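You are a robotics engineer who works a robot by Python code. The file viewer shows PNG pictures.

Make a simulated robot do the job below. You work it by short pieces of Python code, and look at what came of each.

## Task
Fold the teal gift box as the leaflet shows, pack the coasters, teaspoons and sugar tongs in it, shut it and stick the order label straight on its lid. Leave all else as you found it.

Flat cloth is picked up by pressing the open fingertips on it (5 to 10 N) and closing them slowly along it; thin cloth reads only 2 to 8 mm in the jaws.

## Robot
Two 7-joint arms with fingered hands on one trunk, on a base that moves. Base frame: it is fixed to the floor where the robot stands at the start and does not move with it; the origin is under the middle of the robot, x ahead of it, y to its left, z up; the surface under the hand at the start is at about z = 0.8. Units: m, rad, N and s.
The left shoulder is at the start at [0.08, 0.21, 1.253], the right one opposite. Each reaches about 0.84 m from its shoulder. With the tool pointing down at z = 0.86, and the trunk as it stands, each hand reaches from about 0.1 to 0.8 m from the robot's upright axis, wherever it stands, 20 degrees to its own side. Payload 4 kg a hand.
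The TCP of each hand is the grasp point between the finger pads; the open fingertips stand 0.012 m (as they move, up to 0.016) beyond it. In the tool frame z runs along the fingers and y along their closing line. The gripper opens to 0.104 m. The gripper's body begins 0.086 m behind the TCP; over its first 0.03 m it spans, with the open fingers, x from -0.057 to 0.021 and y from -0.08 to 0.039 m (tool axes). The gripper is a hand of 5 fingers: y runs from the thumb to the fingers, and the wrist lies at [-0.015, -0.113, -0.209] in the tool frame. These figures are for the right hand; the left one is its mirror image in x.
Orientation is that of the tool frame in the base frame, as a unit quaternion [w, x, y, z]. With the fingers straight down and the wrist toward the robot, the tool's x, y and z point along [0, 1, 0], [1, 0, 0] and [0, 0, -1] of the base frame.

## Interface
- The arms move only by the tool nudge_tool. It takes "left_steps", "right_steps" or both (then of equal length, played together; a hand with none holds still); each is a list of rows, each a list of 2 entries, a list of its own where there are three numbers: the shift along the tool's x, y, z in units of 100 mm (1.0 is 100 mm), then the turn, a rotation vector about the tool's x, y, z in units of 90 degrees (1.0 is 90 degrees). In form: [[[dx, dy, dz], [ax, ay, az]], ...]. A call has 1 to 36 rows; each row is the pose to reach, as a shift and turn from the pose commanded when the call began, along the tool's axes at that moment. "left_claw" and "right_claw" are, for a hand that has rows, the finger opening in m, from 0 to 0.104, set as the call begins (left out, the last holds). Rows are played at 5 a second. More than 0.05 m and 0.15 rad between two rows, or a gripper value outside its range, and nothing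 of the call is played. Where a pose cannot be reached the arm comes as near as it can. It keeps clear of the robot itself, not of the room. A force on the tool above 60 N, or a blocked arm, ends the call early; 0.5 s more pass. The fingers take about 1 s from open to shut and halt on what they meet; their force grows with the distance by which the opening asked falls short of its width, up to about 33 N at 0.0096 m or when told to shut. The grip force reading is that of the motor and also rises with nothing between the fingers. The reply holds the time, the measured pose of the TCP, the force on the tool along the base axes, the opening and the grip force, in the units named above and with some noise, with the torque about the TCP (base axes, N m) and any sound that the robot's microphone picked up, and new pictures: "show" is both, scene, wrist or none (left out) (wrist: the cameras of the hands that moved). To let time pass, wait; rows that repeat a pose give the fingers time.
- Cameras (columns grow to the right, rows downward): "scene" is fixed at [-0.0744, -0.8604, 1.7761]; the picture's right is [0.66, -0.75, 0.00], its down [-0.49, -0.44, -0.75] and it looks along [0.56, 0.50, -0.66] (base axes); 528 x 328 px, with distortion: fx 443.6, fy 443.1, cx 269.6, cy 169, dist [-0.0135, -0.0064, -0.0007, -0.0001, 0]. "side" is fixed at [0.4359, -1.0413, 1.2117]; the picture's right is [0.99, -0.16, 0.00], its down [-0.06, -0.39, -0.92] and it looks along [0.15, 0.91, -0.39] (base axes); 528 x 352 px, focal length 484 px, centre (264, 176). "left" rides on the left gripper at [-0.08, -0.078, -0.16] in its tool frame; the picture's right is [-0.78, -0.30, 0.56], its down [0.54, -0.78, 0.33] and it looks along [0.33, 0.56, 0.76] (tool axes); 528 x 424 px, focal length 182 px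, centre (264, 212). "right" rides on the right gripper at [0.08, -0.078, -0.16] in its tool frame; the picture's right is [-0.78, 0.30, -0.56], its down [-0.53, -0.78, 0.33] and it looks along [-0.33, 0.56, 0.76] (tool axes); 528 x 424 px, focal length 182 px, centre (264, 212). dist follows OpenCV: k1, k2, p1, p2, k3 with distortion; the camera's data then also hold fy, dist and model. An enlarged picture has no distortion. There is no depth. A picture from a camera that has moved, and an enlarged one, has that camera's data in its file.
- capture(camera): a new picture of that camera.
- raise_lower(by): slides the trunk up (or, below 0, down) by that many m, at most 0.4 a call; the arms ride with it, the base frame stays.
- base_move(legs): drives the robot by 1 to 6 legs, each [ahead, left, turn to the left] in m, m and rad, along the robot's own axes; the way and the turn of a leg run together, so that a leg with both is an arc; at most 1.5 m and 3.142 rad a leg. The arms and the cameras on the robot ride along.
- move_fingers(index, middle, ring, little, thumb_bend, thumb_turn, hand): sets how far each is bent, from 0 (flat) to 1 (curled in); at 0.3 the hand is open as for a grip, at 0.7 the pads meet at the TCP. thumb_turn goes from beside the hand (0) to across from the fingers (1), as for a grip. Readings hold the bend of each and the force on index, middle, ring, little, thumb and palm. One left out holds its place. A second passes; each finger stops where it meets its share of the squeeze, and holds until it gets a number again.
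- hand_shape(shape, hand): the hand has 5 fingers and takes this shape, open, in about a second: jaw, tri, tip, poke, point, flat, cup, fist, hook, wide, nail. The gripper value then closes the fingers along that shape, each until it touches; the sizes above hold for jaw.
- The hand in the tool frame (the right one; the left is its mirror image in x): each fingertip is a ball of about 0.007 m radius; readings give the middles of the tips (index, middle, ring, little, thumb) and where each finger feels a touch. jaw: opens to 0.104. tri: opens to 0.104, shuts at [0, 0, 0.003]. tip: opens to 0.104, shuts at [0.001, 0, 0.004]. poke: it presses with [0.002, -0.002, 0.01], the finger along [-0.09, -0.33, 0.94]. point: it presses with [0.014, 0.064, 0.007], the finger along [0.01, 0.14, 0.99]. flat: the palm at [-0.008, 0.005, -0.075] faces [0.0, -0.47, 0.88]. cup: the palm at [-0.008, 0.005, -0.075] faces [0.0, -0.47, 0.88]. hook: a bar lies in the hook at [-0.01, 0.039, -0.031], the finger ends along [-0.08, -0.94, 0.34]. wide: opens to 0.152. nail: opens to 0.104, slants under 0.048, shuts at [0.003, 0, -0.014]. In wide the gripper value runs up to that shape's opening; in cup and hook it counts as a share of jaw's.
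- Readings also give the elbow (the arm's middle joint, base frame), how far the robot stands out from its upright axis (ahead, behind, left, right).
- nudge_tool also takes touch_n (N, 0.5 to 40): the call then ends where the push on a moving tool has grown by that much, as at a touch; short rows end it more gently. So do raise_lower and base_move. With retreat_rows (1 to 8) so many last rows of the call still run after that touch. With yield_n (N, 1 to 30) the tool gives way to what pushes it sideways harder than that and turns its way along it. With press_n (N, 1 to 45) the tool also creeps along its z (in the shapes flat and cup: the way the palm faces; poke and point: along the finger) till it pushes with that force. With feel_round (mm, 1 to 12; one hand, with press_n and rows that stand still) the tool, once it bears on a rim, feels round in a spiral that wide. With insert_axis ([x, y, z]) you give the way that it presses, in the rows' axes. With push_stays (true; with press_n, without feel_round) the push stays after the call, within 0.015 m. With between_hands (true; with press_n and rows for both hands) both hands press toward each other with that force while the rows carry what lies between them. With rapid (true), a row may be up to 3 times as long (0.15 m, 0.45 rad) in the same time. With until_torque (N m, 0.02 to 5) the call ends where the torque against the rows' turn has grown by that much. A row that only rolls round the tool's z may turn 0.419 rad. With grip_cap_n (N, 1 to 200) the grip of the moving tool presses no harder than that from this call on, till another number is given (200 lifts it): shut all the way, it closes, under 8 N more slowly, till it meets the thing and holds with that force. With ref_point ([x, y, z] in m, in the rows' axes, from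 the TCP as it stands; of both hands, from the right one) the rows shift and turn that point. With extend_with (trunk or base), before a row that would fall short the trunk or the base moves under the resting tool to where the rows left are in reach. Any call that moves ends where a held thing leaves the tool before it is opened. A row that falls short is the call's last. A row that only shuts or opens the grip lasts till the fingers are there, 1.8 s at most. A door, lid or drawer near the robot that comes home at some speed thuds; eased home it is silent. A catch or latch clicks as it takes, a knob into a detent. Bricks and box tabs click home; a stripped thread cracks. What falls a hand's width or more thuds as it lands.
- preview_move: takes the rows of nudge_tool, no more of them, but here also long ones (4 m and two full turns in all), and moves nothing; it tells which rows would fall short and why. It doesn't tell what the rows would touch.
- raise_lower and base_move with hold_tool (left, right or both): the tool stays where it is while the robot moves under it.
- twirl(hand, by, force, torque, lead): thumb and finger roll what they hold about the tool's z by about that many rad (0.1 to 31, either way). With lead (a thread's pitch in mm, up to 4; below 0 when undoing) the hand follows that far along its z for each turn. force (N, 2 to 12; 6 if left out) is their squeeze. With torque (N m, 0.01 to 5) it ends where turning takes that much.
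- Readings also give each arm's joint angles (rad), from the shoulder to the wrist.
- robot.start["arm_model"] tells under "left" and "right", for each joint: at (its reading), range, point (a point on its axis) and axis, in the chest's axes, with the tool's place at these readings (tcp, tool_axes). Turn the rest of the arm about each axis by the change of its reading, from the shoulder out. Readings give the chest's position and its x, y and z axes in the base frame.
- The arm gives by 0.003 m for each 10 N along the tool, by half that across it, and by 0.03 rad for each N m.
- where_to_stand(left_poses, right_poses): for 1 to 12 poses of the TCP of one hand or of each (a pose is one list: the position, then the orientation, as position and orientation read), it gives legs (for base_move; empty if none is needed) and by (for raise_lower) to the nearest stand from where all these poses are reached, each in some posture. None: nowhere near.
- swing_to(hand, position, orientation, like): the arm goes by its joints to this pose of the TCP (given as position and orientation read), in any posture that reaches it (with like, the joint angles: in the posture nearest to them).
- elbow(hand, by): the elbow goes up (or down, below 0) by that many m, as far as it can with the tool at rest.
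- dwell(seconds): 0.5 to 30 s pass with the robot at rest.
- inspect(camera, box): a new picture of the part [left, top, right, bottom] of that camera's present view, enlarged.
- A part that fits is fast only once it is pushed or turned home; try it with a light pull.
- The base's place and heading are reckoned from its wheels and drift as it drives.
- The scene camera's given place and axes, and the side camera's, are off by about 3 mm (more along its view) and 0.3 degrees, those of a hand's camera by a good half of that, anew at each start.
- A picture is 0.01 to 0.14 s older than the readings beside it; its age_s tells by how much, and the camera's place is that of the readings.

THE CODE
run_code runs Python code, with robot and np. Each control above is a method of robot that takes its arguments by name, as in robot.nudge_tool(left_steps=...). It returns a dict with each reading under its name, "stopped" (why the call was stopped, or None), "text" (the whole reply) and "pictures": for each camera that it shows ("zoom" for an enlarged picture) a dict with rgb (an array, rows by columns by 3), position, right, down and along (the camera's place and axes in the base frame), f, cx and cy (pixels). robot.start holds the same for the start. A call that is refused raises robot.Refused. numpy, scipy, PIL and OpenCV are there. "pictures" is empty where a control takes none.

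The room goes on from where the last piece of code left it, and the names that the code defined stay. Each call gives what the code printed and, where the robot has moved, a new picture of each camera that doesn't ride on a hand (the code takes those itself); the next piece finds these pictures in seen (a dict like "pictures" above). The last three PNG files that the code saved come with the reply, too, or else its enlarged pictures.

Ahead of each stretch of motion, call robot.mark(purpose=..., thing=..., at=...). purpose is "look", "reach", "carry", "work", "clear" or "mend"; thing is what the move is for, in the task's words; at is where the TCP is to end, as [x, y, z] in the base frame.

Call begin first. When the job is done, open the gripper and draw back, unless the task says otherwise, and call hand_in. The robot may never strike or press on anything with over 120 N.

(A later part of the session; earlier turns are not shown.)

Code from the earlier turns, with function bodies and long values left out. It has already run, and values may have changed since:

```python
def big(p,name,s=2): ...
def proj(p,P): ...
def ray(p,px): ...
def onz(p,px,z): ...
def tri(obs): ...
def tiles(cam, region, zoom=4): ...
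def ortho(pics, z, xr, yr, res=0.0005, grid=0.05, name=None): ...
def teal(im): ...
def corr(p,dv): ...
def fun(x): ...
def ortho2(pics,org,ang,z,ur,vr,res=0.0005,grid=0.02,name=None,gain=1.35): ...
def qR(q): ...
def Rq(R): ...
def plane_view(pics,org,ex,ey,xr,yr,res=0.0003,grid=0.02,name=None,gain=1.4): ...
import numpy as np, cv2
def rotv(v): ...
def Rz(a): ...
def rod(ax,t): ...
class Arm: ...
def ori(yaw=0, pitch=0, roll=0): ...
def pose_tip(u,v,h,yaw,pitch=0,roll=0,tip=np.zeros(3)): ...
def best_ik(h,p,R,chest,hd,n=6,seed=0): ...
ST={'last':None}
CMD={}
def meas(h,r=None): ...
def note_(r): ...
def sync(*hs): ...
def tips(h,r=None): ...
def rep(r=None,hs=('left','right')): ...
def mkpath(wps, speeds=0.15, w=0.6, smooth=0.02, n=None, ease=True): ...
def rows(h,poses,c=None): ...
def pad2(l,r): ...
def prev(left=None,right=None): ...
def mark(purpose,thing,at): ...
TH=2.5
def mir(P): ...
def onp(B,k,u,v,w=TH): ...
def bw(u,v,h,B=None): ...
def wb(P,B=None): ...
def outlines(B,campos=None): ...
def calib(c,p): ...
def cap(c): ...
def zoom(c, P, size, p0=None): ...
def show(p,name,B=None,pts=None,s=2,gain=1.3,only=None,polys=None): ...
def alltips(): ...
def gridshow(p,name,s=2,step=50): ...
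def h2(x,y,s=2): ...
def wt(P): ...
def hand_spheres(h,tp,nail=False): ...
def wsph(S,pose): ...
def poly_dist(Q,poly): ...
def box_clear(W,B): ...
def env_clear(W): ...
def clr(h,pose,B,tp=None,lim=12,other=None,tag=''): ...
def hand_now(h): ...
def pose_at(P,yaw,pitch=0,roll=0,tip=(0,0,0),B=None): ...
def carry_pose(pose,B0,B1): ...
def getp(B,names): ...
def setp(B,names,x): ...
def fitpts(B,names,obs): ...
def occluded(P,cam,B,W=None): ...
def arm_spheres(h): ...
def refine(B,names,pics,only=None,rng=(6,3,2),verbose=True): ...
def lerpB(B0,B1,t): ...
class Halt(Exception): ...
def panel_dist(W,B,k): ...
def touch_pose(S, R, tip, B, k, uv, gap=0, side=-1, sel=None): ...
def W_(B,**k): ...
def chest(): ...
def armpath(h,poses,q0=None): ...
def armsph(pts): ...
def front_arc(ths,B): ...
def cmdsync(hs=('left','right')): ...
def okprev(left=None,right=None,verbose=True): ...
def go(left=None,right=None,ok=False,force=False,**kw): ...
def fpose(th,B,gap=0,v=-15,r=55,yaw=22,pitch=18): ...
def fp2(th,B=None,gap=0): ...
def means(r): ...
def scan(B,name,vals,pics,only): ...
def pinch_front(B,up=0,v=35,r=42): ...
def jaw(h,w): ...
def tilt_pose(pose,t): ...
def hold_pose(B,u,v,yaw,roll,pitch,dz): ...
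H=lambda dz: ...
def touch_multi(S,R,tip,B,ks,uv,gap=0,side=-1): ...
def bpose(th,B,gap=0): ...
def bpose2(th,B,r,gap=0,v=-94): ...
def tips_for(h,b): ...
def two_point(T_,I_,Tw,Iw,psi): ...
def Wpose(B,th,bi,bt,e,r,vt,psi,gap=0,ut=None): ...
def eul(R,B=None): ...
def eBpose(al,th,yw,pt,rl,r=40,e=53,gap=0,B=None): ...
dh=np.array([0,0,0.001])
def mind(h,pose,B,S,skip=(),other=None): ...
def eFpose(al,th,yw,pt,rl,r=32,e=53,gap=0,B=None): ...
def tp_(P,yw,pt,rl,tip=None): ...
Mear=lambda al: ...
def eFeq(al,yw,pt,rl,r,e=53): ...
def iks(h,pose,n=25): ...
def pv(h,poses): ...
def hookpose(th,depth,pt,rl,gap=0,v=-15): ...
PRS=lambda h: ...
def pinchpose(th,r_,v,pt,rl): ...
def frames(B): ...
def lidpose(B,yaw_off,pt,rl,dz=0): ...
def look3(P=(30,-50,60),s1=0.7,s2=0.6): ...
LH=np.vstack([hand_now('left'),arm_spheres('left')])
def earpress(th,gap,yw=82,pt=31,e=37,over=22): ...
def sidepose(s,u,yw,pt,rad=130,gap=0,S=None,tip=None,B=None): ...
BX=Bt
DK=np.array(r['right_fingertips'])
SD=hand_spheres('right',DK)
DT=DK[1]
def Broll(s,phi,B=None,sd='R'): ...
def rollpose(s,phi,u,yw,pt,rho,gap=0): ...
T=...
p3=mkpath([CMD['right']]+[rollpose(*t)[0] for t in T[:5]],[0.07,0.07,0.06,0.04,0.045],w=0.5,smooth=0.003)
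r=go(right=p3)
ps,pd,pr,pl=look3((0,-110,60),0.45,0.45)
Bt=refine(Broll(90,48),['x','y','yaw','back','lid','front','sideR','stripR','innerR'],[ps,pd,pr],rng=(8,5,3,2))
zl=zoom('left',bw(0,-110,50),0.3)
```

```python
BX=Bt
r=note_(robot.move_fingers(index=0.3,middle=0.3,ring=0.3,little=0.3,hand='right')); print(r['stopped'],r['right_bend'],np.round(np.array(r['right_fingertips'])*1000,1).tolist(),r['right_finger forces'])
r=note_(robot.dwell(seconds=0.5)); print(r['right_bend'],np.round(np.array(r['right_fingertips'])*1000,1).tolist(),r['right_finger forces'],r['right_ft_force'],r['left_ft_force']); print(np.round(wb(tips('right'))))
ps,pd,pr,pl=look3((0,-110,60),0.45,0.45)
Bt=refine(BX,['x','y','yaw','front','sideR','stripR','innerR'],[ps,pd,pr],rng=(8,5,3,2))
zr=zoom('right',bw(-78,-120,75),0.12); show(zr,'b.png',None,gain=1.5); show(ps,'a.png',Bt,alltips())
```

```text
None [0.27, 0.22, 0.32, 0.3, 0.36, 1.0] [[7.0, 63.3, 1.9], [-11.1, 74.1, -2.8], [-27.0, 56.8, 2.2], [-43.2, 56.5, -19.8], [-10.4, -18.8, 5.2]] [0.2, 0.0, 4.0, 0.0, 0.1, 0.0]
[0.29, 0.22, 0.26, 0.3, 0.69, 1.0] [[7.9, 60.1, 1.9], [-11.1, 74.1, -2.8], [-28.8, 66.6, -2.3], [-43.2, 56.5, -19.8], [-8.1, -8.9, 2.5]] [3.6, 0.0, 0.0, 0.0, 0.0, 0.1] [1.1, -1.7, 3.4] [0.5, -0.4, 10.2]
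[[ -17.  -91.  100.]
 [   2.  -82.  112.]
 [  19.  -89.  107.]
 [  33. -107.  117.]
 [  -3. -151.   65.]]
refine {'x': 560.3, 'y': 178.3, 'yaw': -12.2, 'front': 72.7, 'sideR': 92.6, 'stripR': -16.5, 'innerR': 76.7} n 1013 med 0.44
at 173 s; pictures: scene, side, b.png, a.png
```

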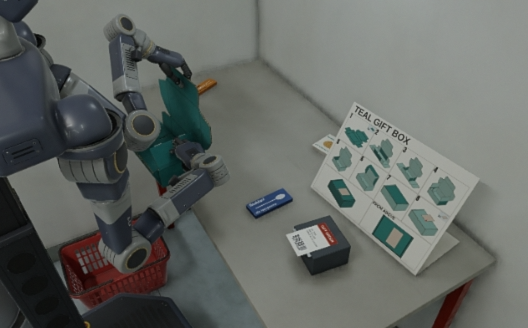

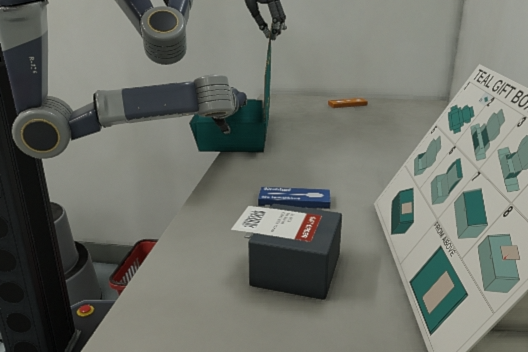

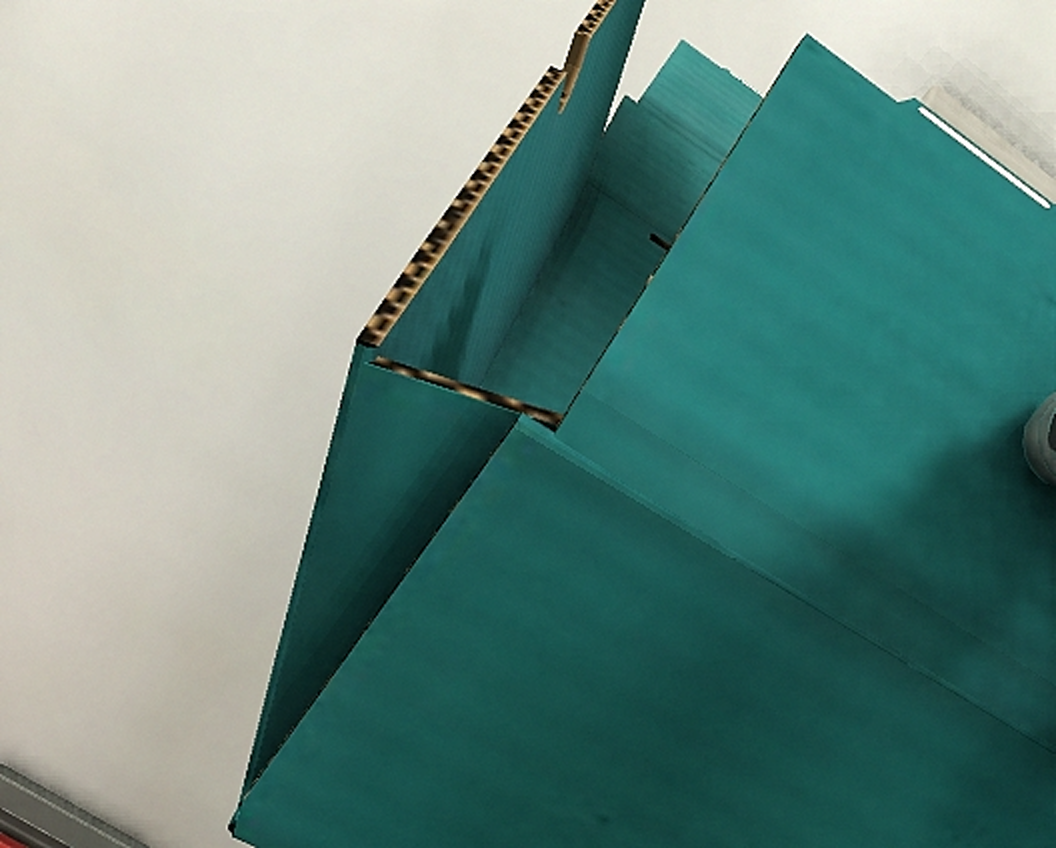

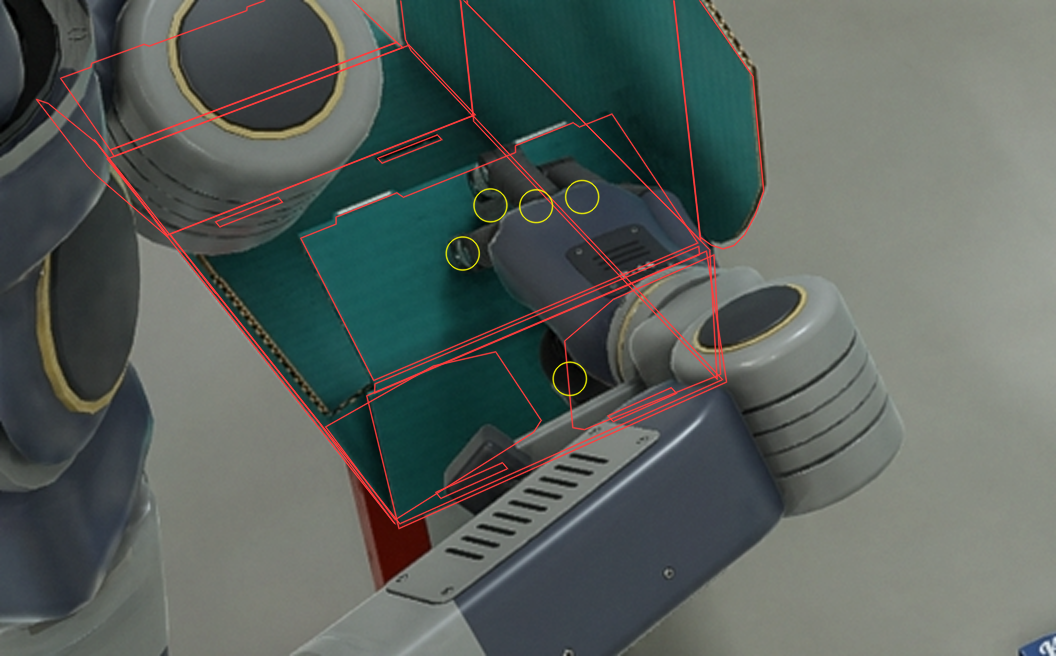

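```python
DK=np.array(ST['last']['right_fingertips']); SD=hand_spheres('right',DK); TT=DK[4]
def thp(x,h,pt,u=-3,yw=89): return pose_at((u,-123+x,h),yw,pt,0,TT,BX)
W=[thp(-13,61,30),thp(-9.8,52,27),thp(-9.5,44,24)]
for p in W: print(np.round(wb(p[0]+DK@p[1].T)).tolist())
p4=mkpath([CMD['right']]+W,0.035,w=0.3,smooth=0.002)
mark('work','right inner side wall of the gift box',p4[-1][0])
r=go(right=p4,ok=True); rep(r,['left']); print(r['right_touch'],np.round(np.array(r['right_fingertips'])*1000,1).tolist(),r['left_moment'])
ps,pd,pr,pl=look3((0,-110,60),0.45,0.45)
Bt=scan(W_(BX,sideR=90,stripR=60,innerR=40),'front',np.arange(60,96,1.),[ps,pd,pr],['front','eFL'])
Bt=refine(Bt,['x','y','yaw','front','sideR','stripR','innerR'],[ps,pd,pr],rng=(10,6,3,2))
zr=zoom('right',bw(-78,-110,70),0.16); show(zr,'b.png',None,gain=1.5); show(ps,'a.png',Bt,alltips()); show(zoom('left',bw(0,-110,50),0.3),'c.png',None,gain=1.8)
```

```text
[[-18.0, -76.0, 96.0], [1.0, -67.0, 107.0], [19.0, -73.0, 103.0], [33.0, -91.0, 113.0], [-3.0, -136.0, 61.0]]
[[-18.0, -71.0, 84.0], [1.0, -61.0, 94.0], [19.0, -68.0, 91.0], [33.0, -85.0, 102.0], [-3.0, -133.0, 52.0]]
[[-18.0, -69.0, 73.0], [1.0, -59.0, 83.0], [19.0, -66.0, 79.0], [33.0, -82.0, 91.0], [-3.0, -132.0, 44.0]]
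right rows 6 err mm [1.4 0.4 4.7] deg [ 1.4 -0.5 -0.1]
t 174.2 stopped None
  right p [0.5245 0.0592 0.8542] F [-1.5, -3.2, 8.1] w 0.0567 ff [6.8, 0.1, 0.8, 0.0, 0.0, 0.0] q [-0.94  0.18  0.69  1.49  0.94 -1.33 -1.37]
  > right joints allow a turn about the tool's z of: [1.222, -2.443]
t 174.2 stopped None
  left p [0.6306 0.1552 1.0608] F [1.4, 0.9, 10.5] w 0.0058 ff [4.9, 22.1, 0.8, 0.0, 27.8, 0.0] q [-0.67  0.98  1.13  2.06 -0.36 -1.96 -1.09]
  > right joints allow a turn about the tool's z of: [1.222, -2.443]
[[0.0067, 0.0584, 0.0068], None, [-0.0266, 0.0572, 0.0053], None, None] [[5.8, 60.9, 2.4], [-11.1, 74.1, -2.8], [-27.5, 59.9, -0.5], [-43.2, 56.5, -19.8], [-8.1, -8.9, 2.5]] [-0.17, -0.29, -0.17]
scan front 86.0 22.9 median 15.9
refine {'x': 560.5, 'y': 179.1, 'yaw': -12.3, 'front': 85.0, 'sideR': 90.7, 'stripR': 107.0, 'innerR': -17.3} n 1127 med 0.47
at 174 s; pictures: scene, side, b.png, a.png, c.png
```

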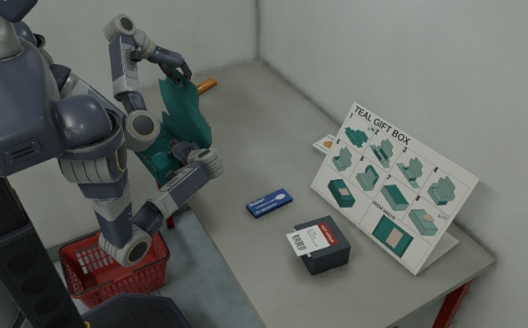

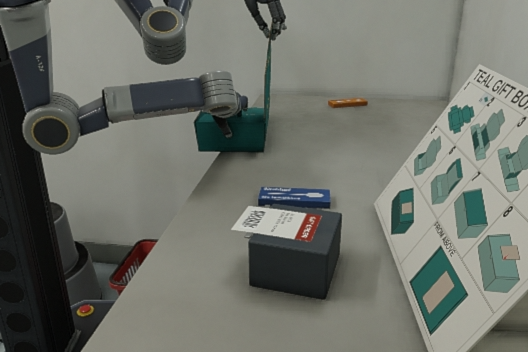

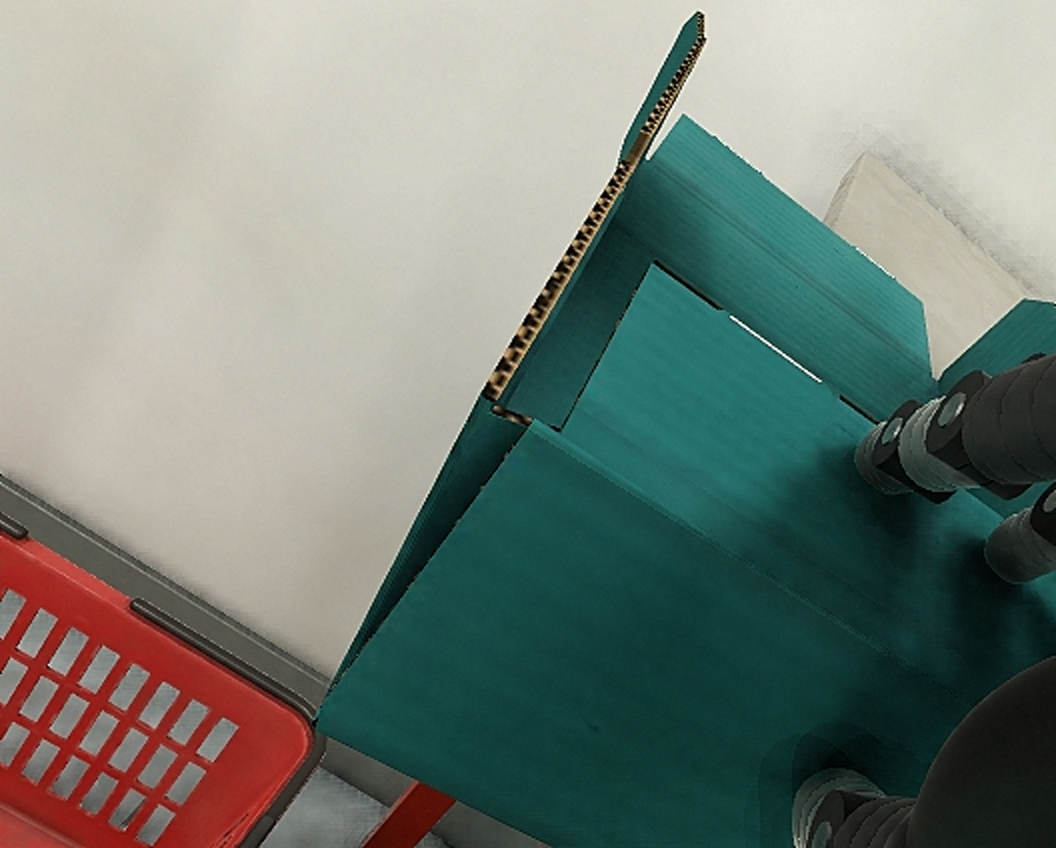

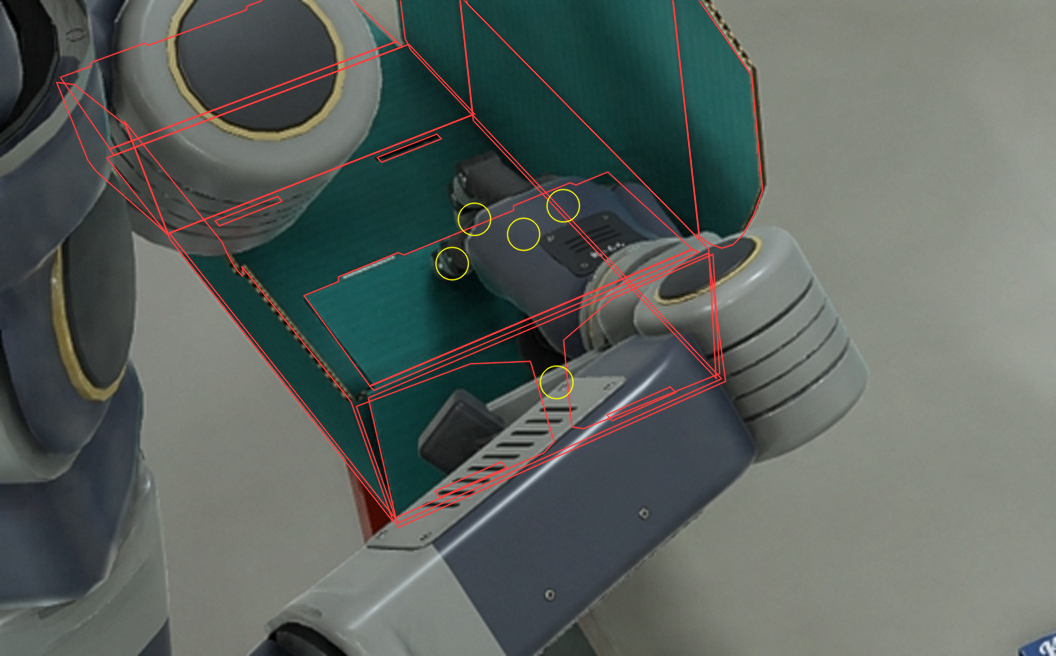

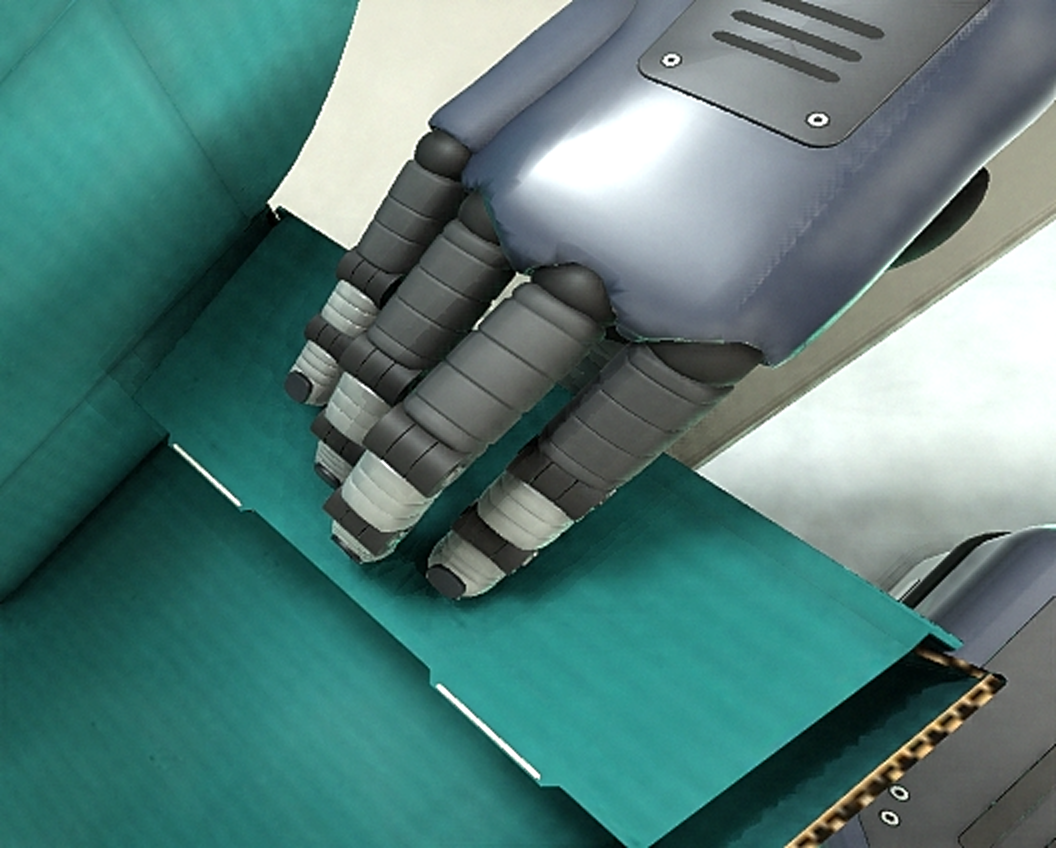

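```python
BX=W_(Bt,stripR=85,innerR=6)
p5=mkpath([CMD['right'],thp(-9.5,37,20)],0.012,w=0.1,smooth=0,n=5)
r=go(right=p5,touch_n=9); rep(r,['left']); print(r['right_touch'],np.round(np.array(r['right_fingertips'])*1000,1).tolist(),r['left_moment']); print(np.round(wb(tips('right'))).tolist())
ps,pd,pr,pl=look3((0,-110,60),0.45,0.45)
Bt=refine(W_(BX,innerR=20),['x','y','yaw','front','sideR','innerR'],[ps,pd,pr],rng=(12,6,3,2))
zr=zoom('right',bw(-78,-110,70),0.16); show(zr,'b.png',None,gain=1.5); show(ps,'a.png',Bt,alltips()); show(zoom('left',bw(0,-110,50),0.3),'c.png',None,gain=1.8)
```

```text
right rows 5 err mm [ 2.1  1.8 12.3] deg [ 3.2 -1.4  0.1]
t 176.3 stopped stopped in row 5 (right hand): the force on the tool changed by as much as was asked; the commanded pose now lies on the row's line, as far along as the tool got
  right p [0.5253 0.0613 0.8543] F [-0.1, -1.3, 4.2] w 0.0562 ff [4.4, 0.0, 0.0, 0.0, 1.1, 0.0] q [-0.94  0.2   0.67  1.51  0.89 -1.33 -1.34]
  > right joints allow a turn about the tool's z of: [1.222, -2.443]
  > stopped in row 5 (right hand): the force on the tool changed by as much as was asked; the commanded pose now lies on the row's line, as far along as the tool got
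t 176.3 stopped stopped in row 5 (right hand): the force on the tool changed by as much as was asked; the commanded pose now lies on the row's line, as far along as the tool got
  left p [0.6309 0.1562 1.0605] F [1.4, 0.4, 1.7] w 0.0058 ff [5.2, 20.7, 0.4, 0.0, 25.6, 0.0] q [-0.67  0.99  1.13  2.06 -0.35 -1.96 -1.09]
  > right joints allow a turn about the tool's z of: [1.222, -2.443]
  > stopped in row 5 (right hand): the force on the tool changed by as much as was asked; the commanded pose now lies on the row's line, as far along as the tool got
[[0.007, 0.0571, 0.0066], None, None, None, [-0.0053, -0.0038, 0.0045]] [[6.7, 59.9, 2.1], [-11.1, 74.1, -2.8], [-27.1, 61.3, -2.3], [-43.2, 56.5, -19.8], [-4.5, -10.1, 1.5]] [-0.1, -0.13, -0.14]
[[-15.0, -67.0, 77.0], [2.0, -56.0, 87.0], [18.0, -68.0, 81.0], [34.0, -79.0, 96.0], [-5.0, -131.0, 49.0]]
refine {'x': 558.6, 'y': 178.1, 'yaw': -11.1, 'front': 87.0, 'sideR': 86.6, 'innerR': 576.6} n 1117 med 0.42
at 176 s; pictures: scene, side, b.png, a.png, c.png
```

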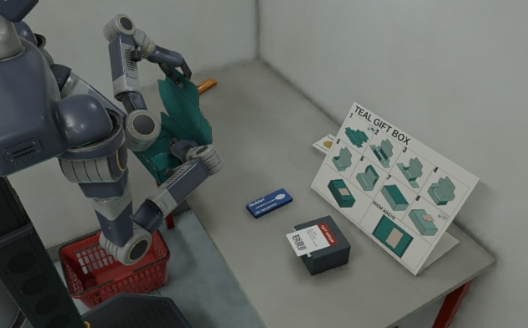

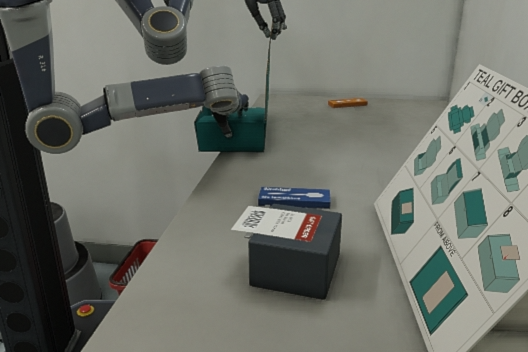

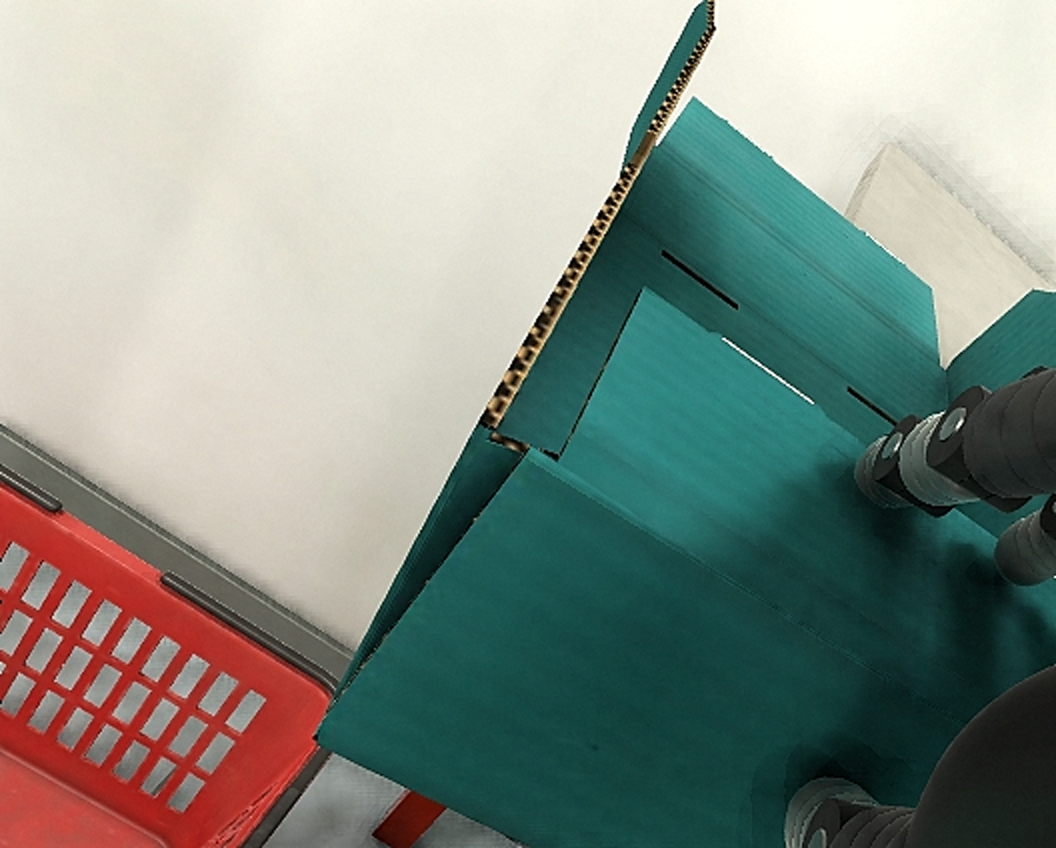

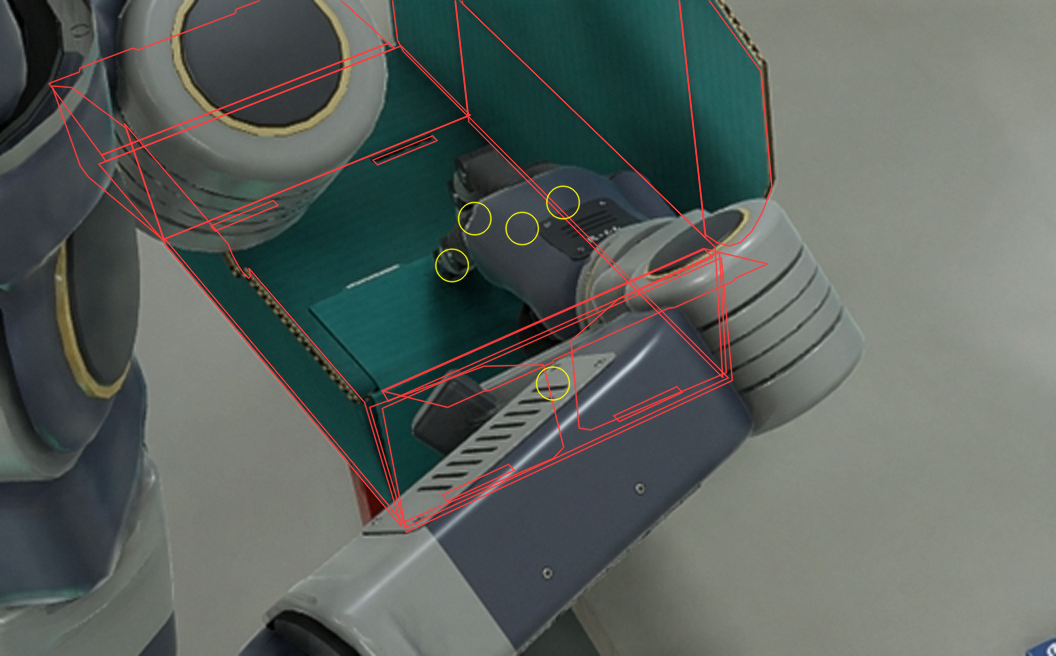

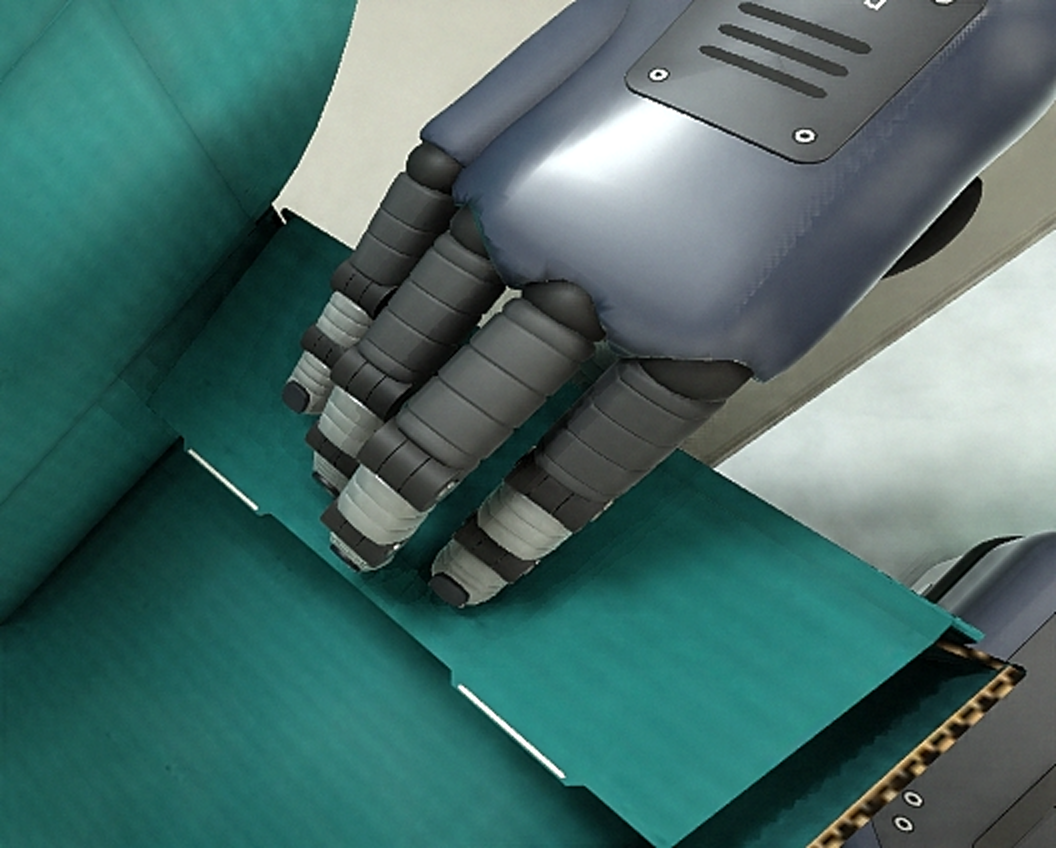

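```python
cmdsync(); print(np.round((CMD['left'][0]-meas('left')[0])*1000,1),np.round((CMD['right'][0]-meas('right')[0])*1000,1))
Bt=refine(W_(BX,org=Bt['org'],yaw=Bt['yaw'],front=87,sideR=88,stripR=90,innerR=8),['x','y','yaw','front','sideR','innerR','back'],[ps,pd,pr],rng=(3,2))
def eartop(B,k,als):
    sg=-1 if k[1]=='F' else 1; sv=-1 if k[2]=='R' else 1
    return [np.array([onp(W_(B,**{k:a}),k,sg*u,sv*v,TH/2) for u,v in [(149.5,120),(146.5,170),(134.5,194.5),(146.5,170)]]) for a in als]
z1=zoom('right',bw(-70,-112,72),0.07); show(z1,'a.png',None,gain=1.8,polys=eartop(Bt,'eFR',[90,110,130]))
z2=zoom('left',bw(-60,-105,70),0.12); show(z2,'b.png',None,gain=2.6,polys=eartop(Bt,'eFR',[90,110,130]))
z3=zoom('left',bw(70,-100,70),0.12); show(z3,'c.png',None,gain=2.6,polys=eartop(Bt,'eBR',[90,110,130]))
```

```text
[ 0.1 -0.  -0.6] [-0.  -0.8 -2.2]
refine {'x': 558.2, 'y': 178.3, 'yaw': -11.1, 'front': 87.5, 'sideR': 86.8, 'innerR': 7.0, 'back': 86.2} n 1150 med 0.41
at 176 s; pictures: scene, side, a.png, b.png, c.png
```

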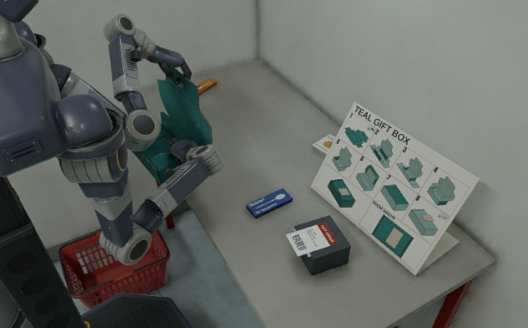

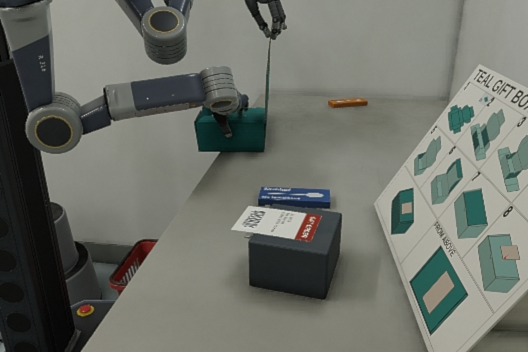

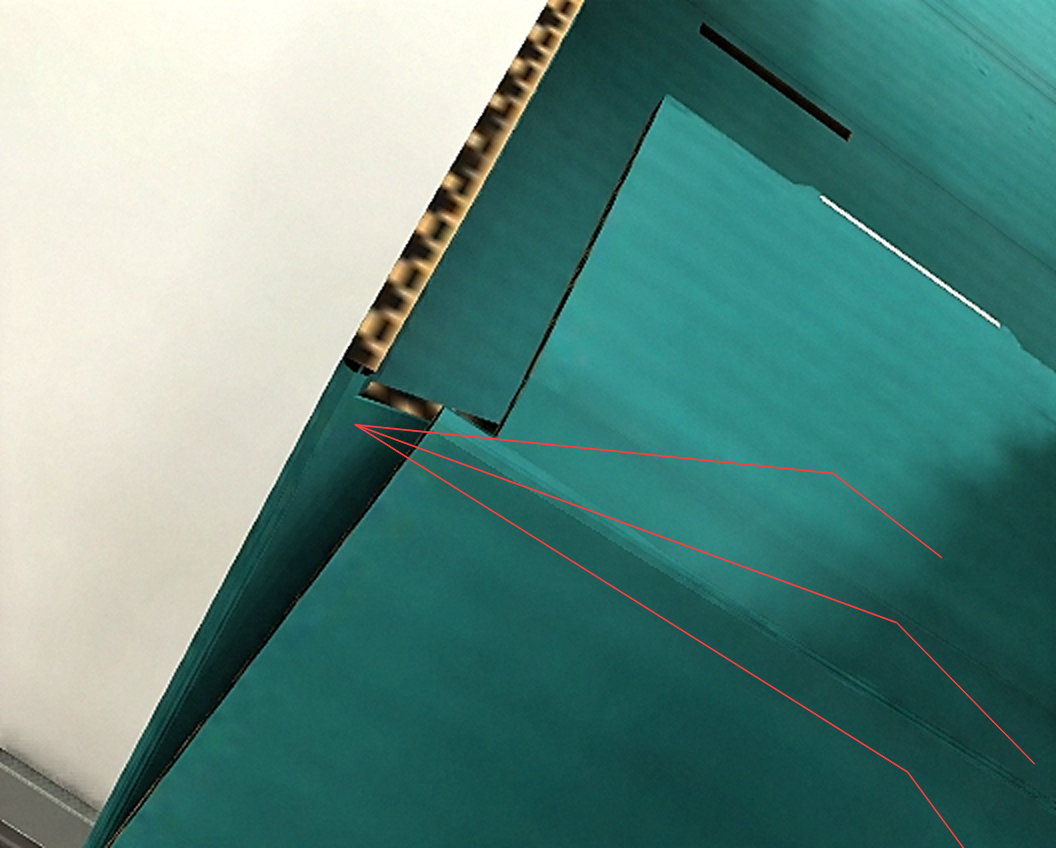

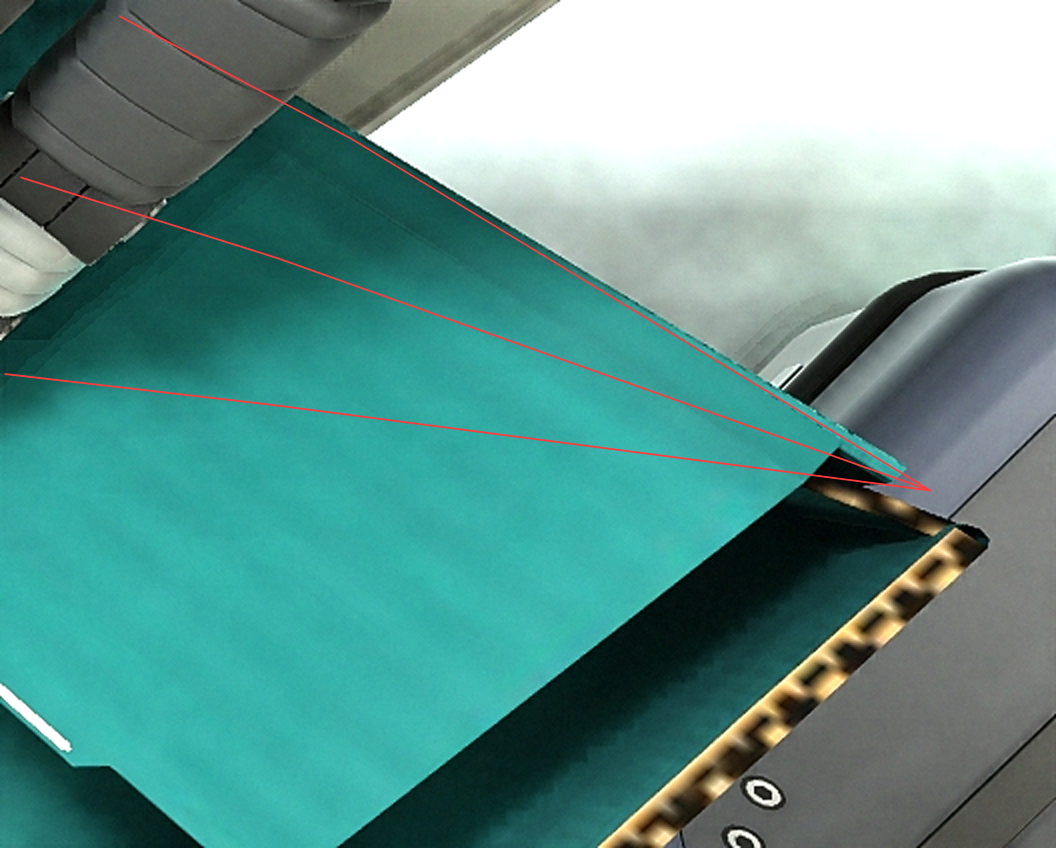

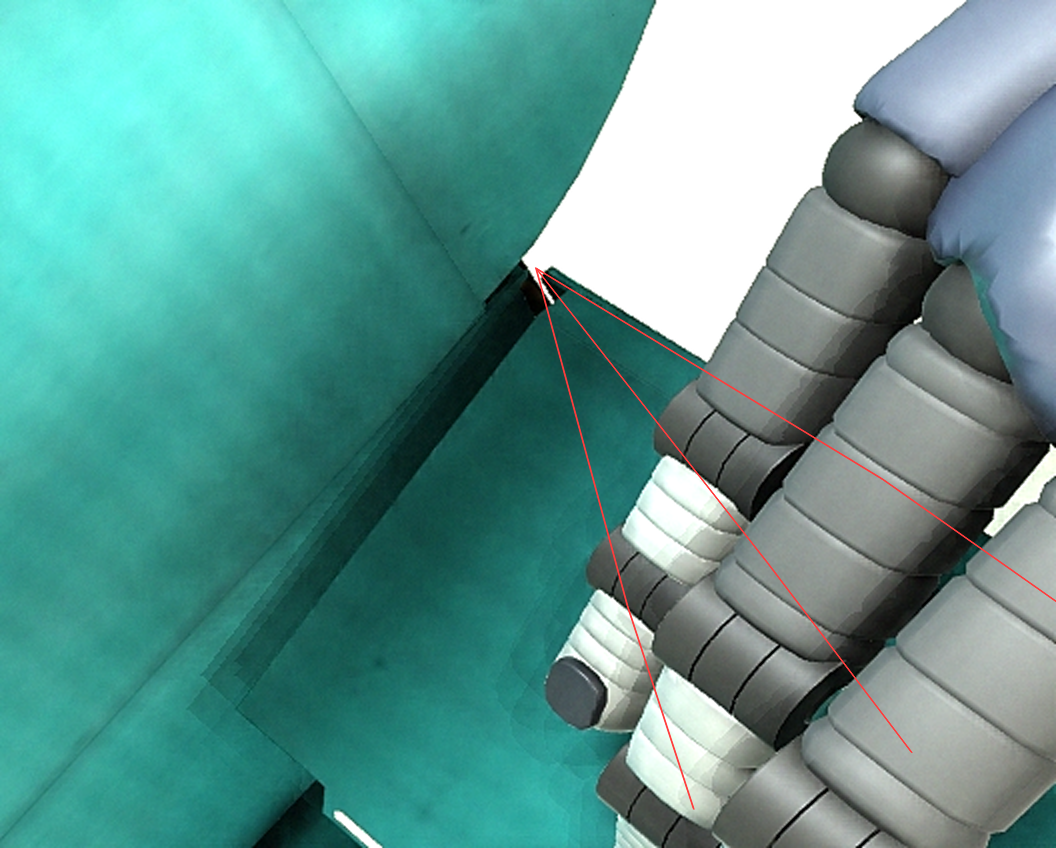

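```python
BX=Bt; DK=np.array(ST['last']['right_fingertips']); dv=bw(0,1,0)-bw(0,0,0); du=bw(1,0,0)-bw(0,0,0)
pL,RL=CMD['left']; pR,RR=CMD['right']
pl_=mkpath([CMD['left'],(pL-3.3*dh,RL)],0.01,smooth=0,n=5)
pr_=mkpath([CMD['right'],(pR-4*dv+1*dh,RR),(pR-3*dv+13*dh,RR)],0.02,smooth=0.001,n=5)
mark('mend','right ears of the gift box: free them under the inner wall',pr_[-1][0])
r=go(left=pl_,right=pr_+[pr_[-1]]*2,ok=True); print(np.round(wb(tips('right'))).tolist())
def earlook(sd='R',cams=('right','left')):
    sv=-1 if sd=='R' else 1
    ps,pd,pr,pl=look3((0,sv*110,60),0.45,0.45)
    B=refine(BX,['x','y','yaw','front','side'+sd,'inner'+sd,'back'],[ps,pd,pr if sd=='R' else pl],rng=(8,5,3,2))
    z1=zoom(cams[0],bw(-70,sv*112,72),0.07); show(z1,'a.png',None,gain=1.8,polys=eartop(B,'eF'+sd,[90,100,110]))
    z2=zoom(cams[1],bw(-60,sv*105,70),0.12); show(z2,'b.png',None,gain=2.6,polys=eartop(B,'eF'+sd,[90,100,110]))
    z3=zoom(cams[1],bw(70,sv*100,70),0.12); show(z3,'c.png',None,gain=2.6,polys=eartop(B,'eB'+sd,[90,100,110])); return B
BX=W_(BX,innerR=0,stripR=88); Bt=earlook()
```

```text
left rows 7 err mm [1.3 0.8 3.7] deg [-0.4 -0.8 -0.3]
right rows 7 err mm [1.8 1.1 0.7] deg [ 0.2 -0.2 -0. ]
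t 178.0 stopped stopped in row 7 (right hand): the held thing left the tool; the commanded pose is now the measured one
  left p [0.6323 0.1569 1.0603] F [1.3, 2.2, 2.7] w 0.0058 ff [6.7, 20.2, 0.0, 0.0, 26.4, 0.0] q [-0.67  0.98  1.13  2.06 -0.34 -1.96 -1.1 ]
  right p [0.5265 0.0587 0.8657] F [-0.1, -1.4, 0.5] w 0.0559 ff [1.4, 0.0, 0.0, 0.1, 0.4, 0.0] q [-0.93  0.2   0.67  1.54  0.87 -1.37 -1.3 ]
  > left joints allow a turn about the tool's z of: [1.745, -4.014]
  > right joints allow a turn about the tool's z of: [1.047, -2.618]
  > stopped in row 7 (right hand): the held thing left the tool; the commanded pose is now the measured one
[[-13.0, -69.0, 86.0], [5.0, -57.0, 97.0], [21.0, -70.0, 90.0], [36.0, -81.0, 107.0], [-15.0, -133.0, 57.0]]
refine {'x': 556.3, 'y': 175.3, 'yaw': -10.4, 'front': 82.1, 'sideR': 85.3, 'innerR': 1.1, 'back': 87.0} n 809 med 0.48
at 178 s; pictures: scene, side, a.png, b.png, c.png
```

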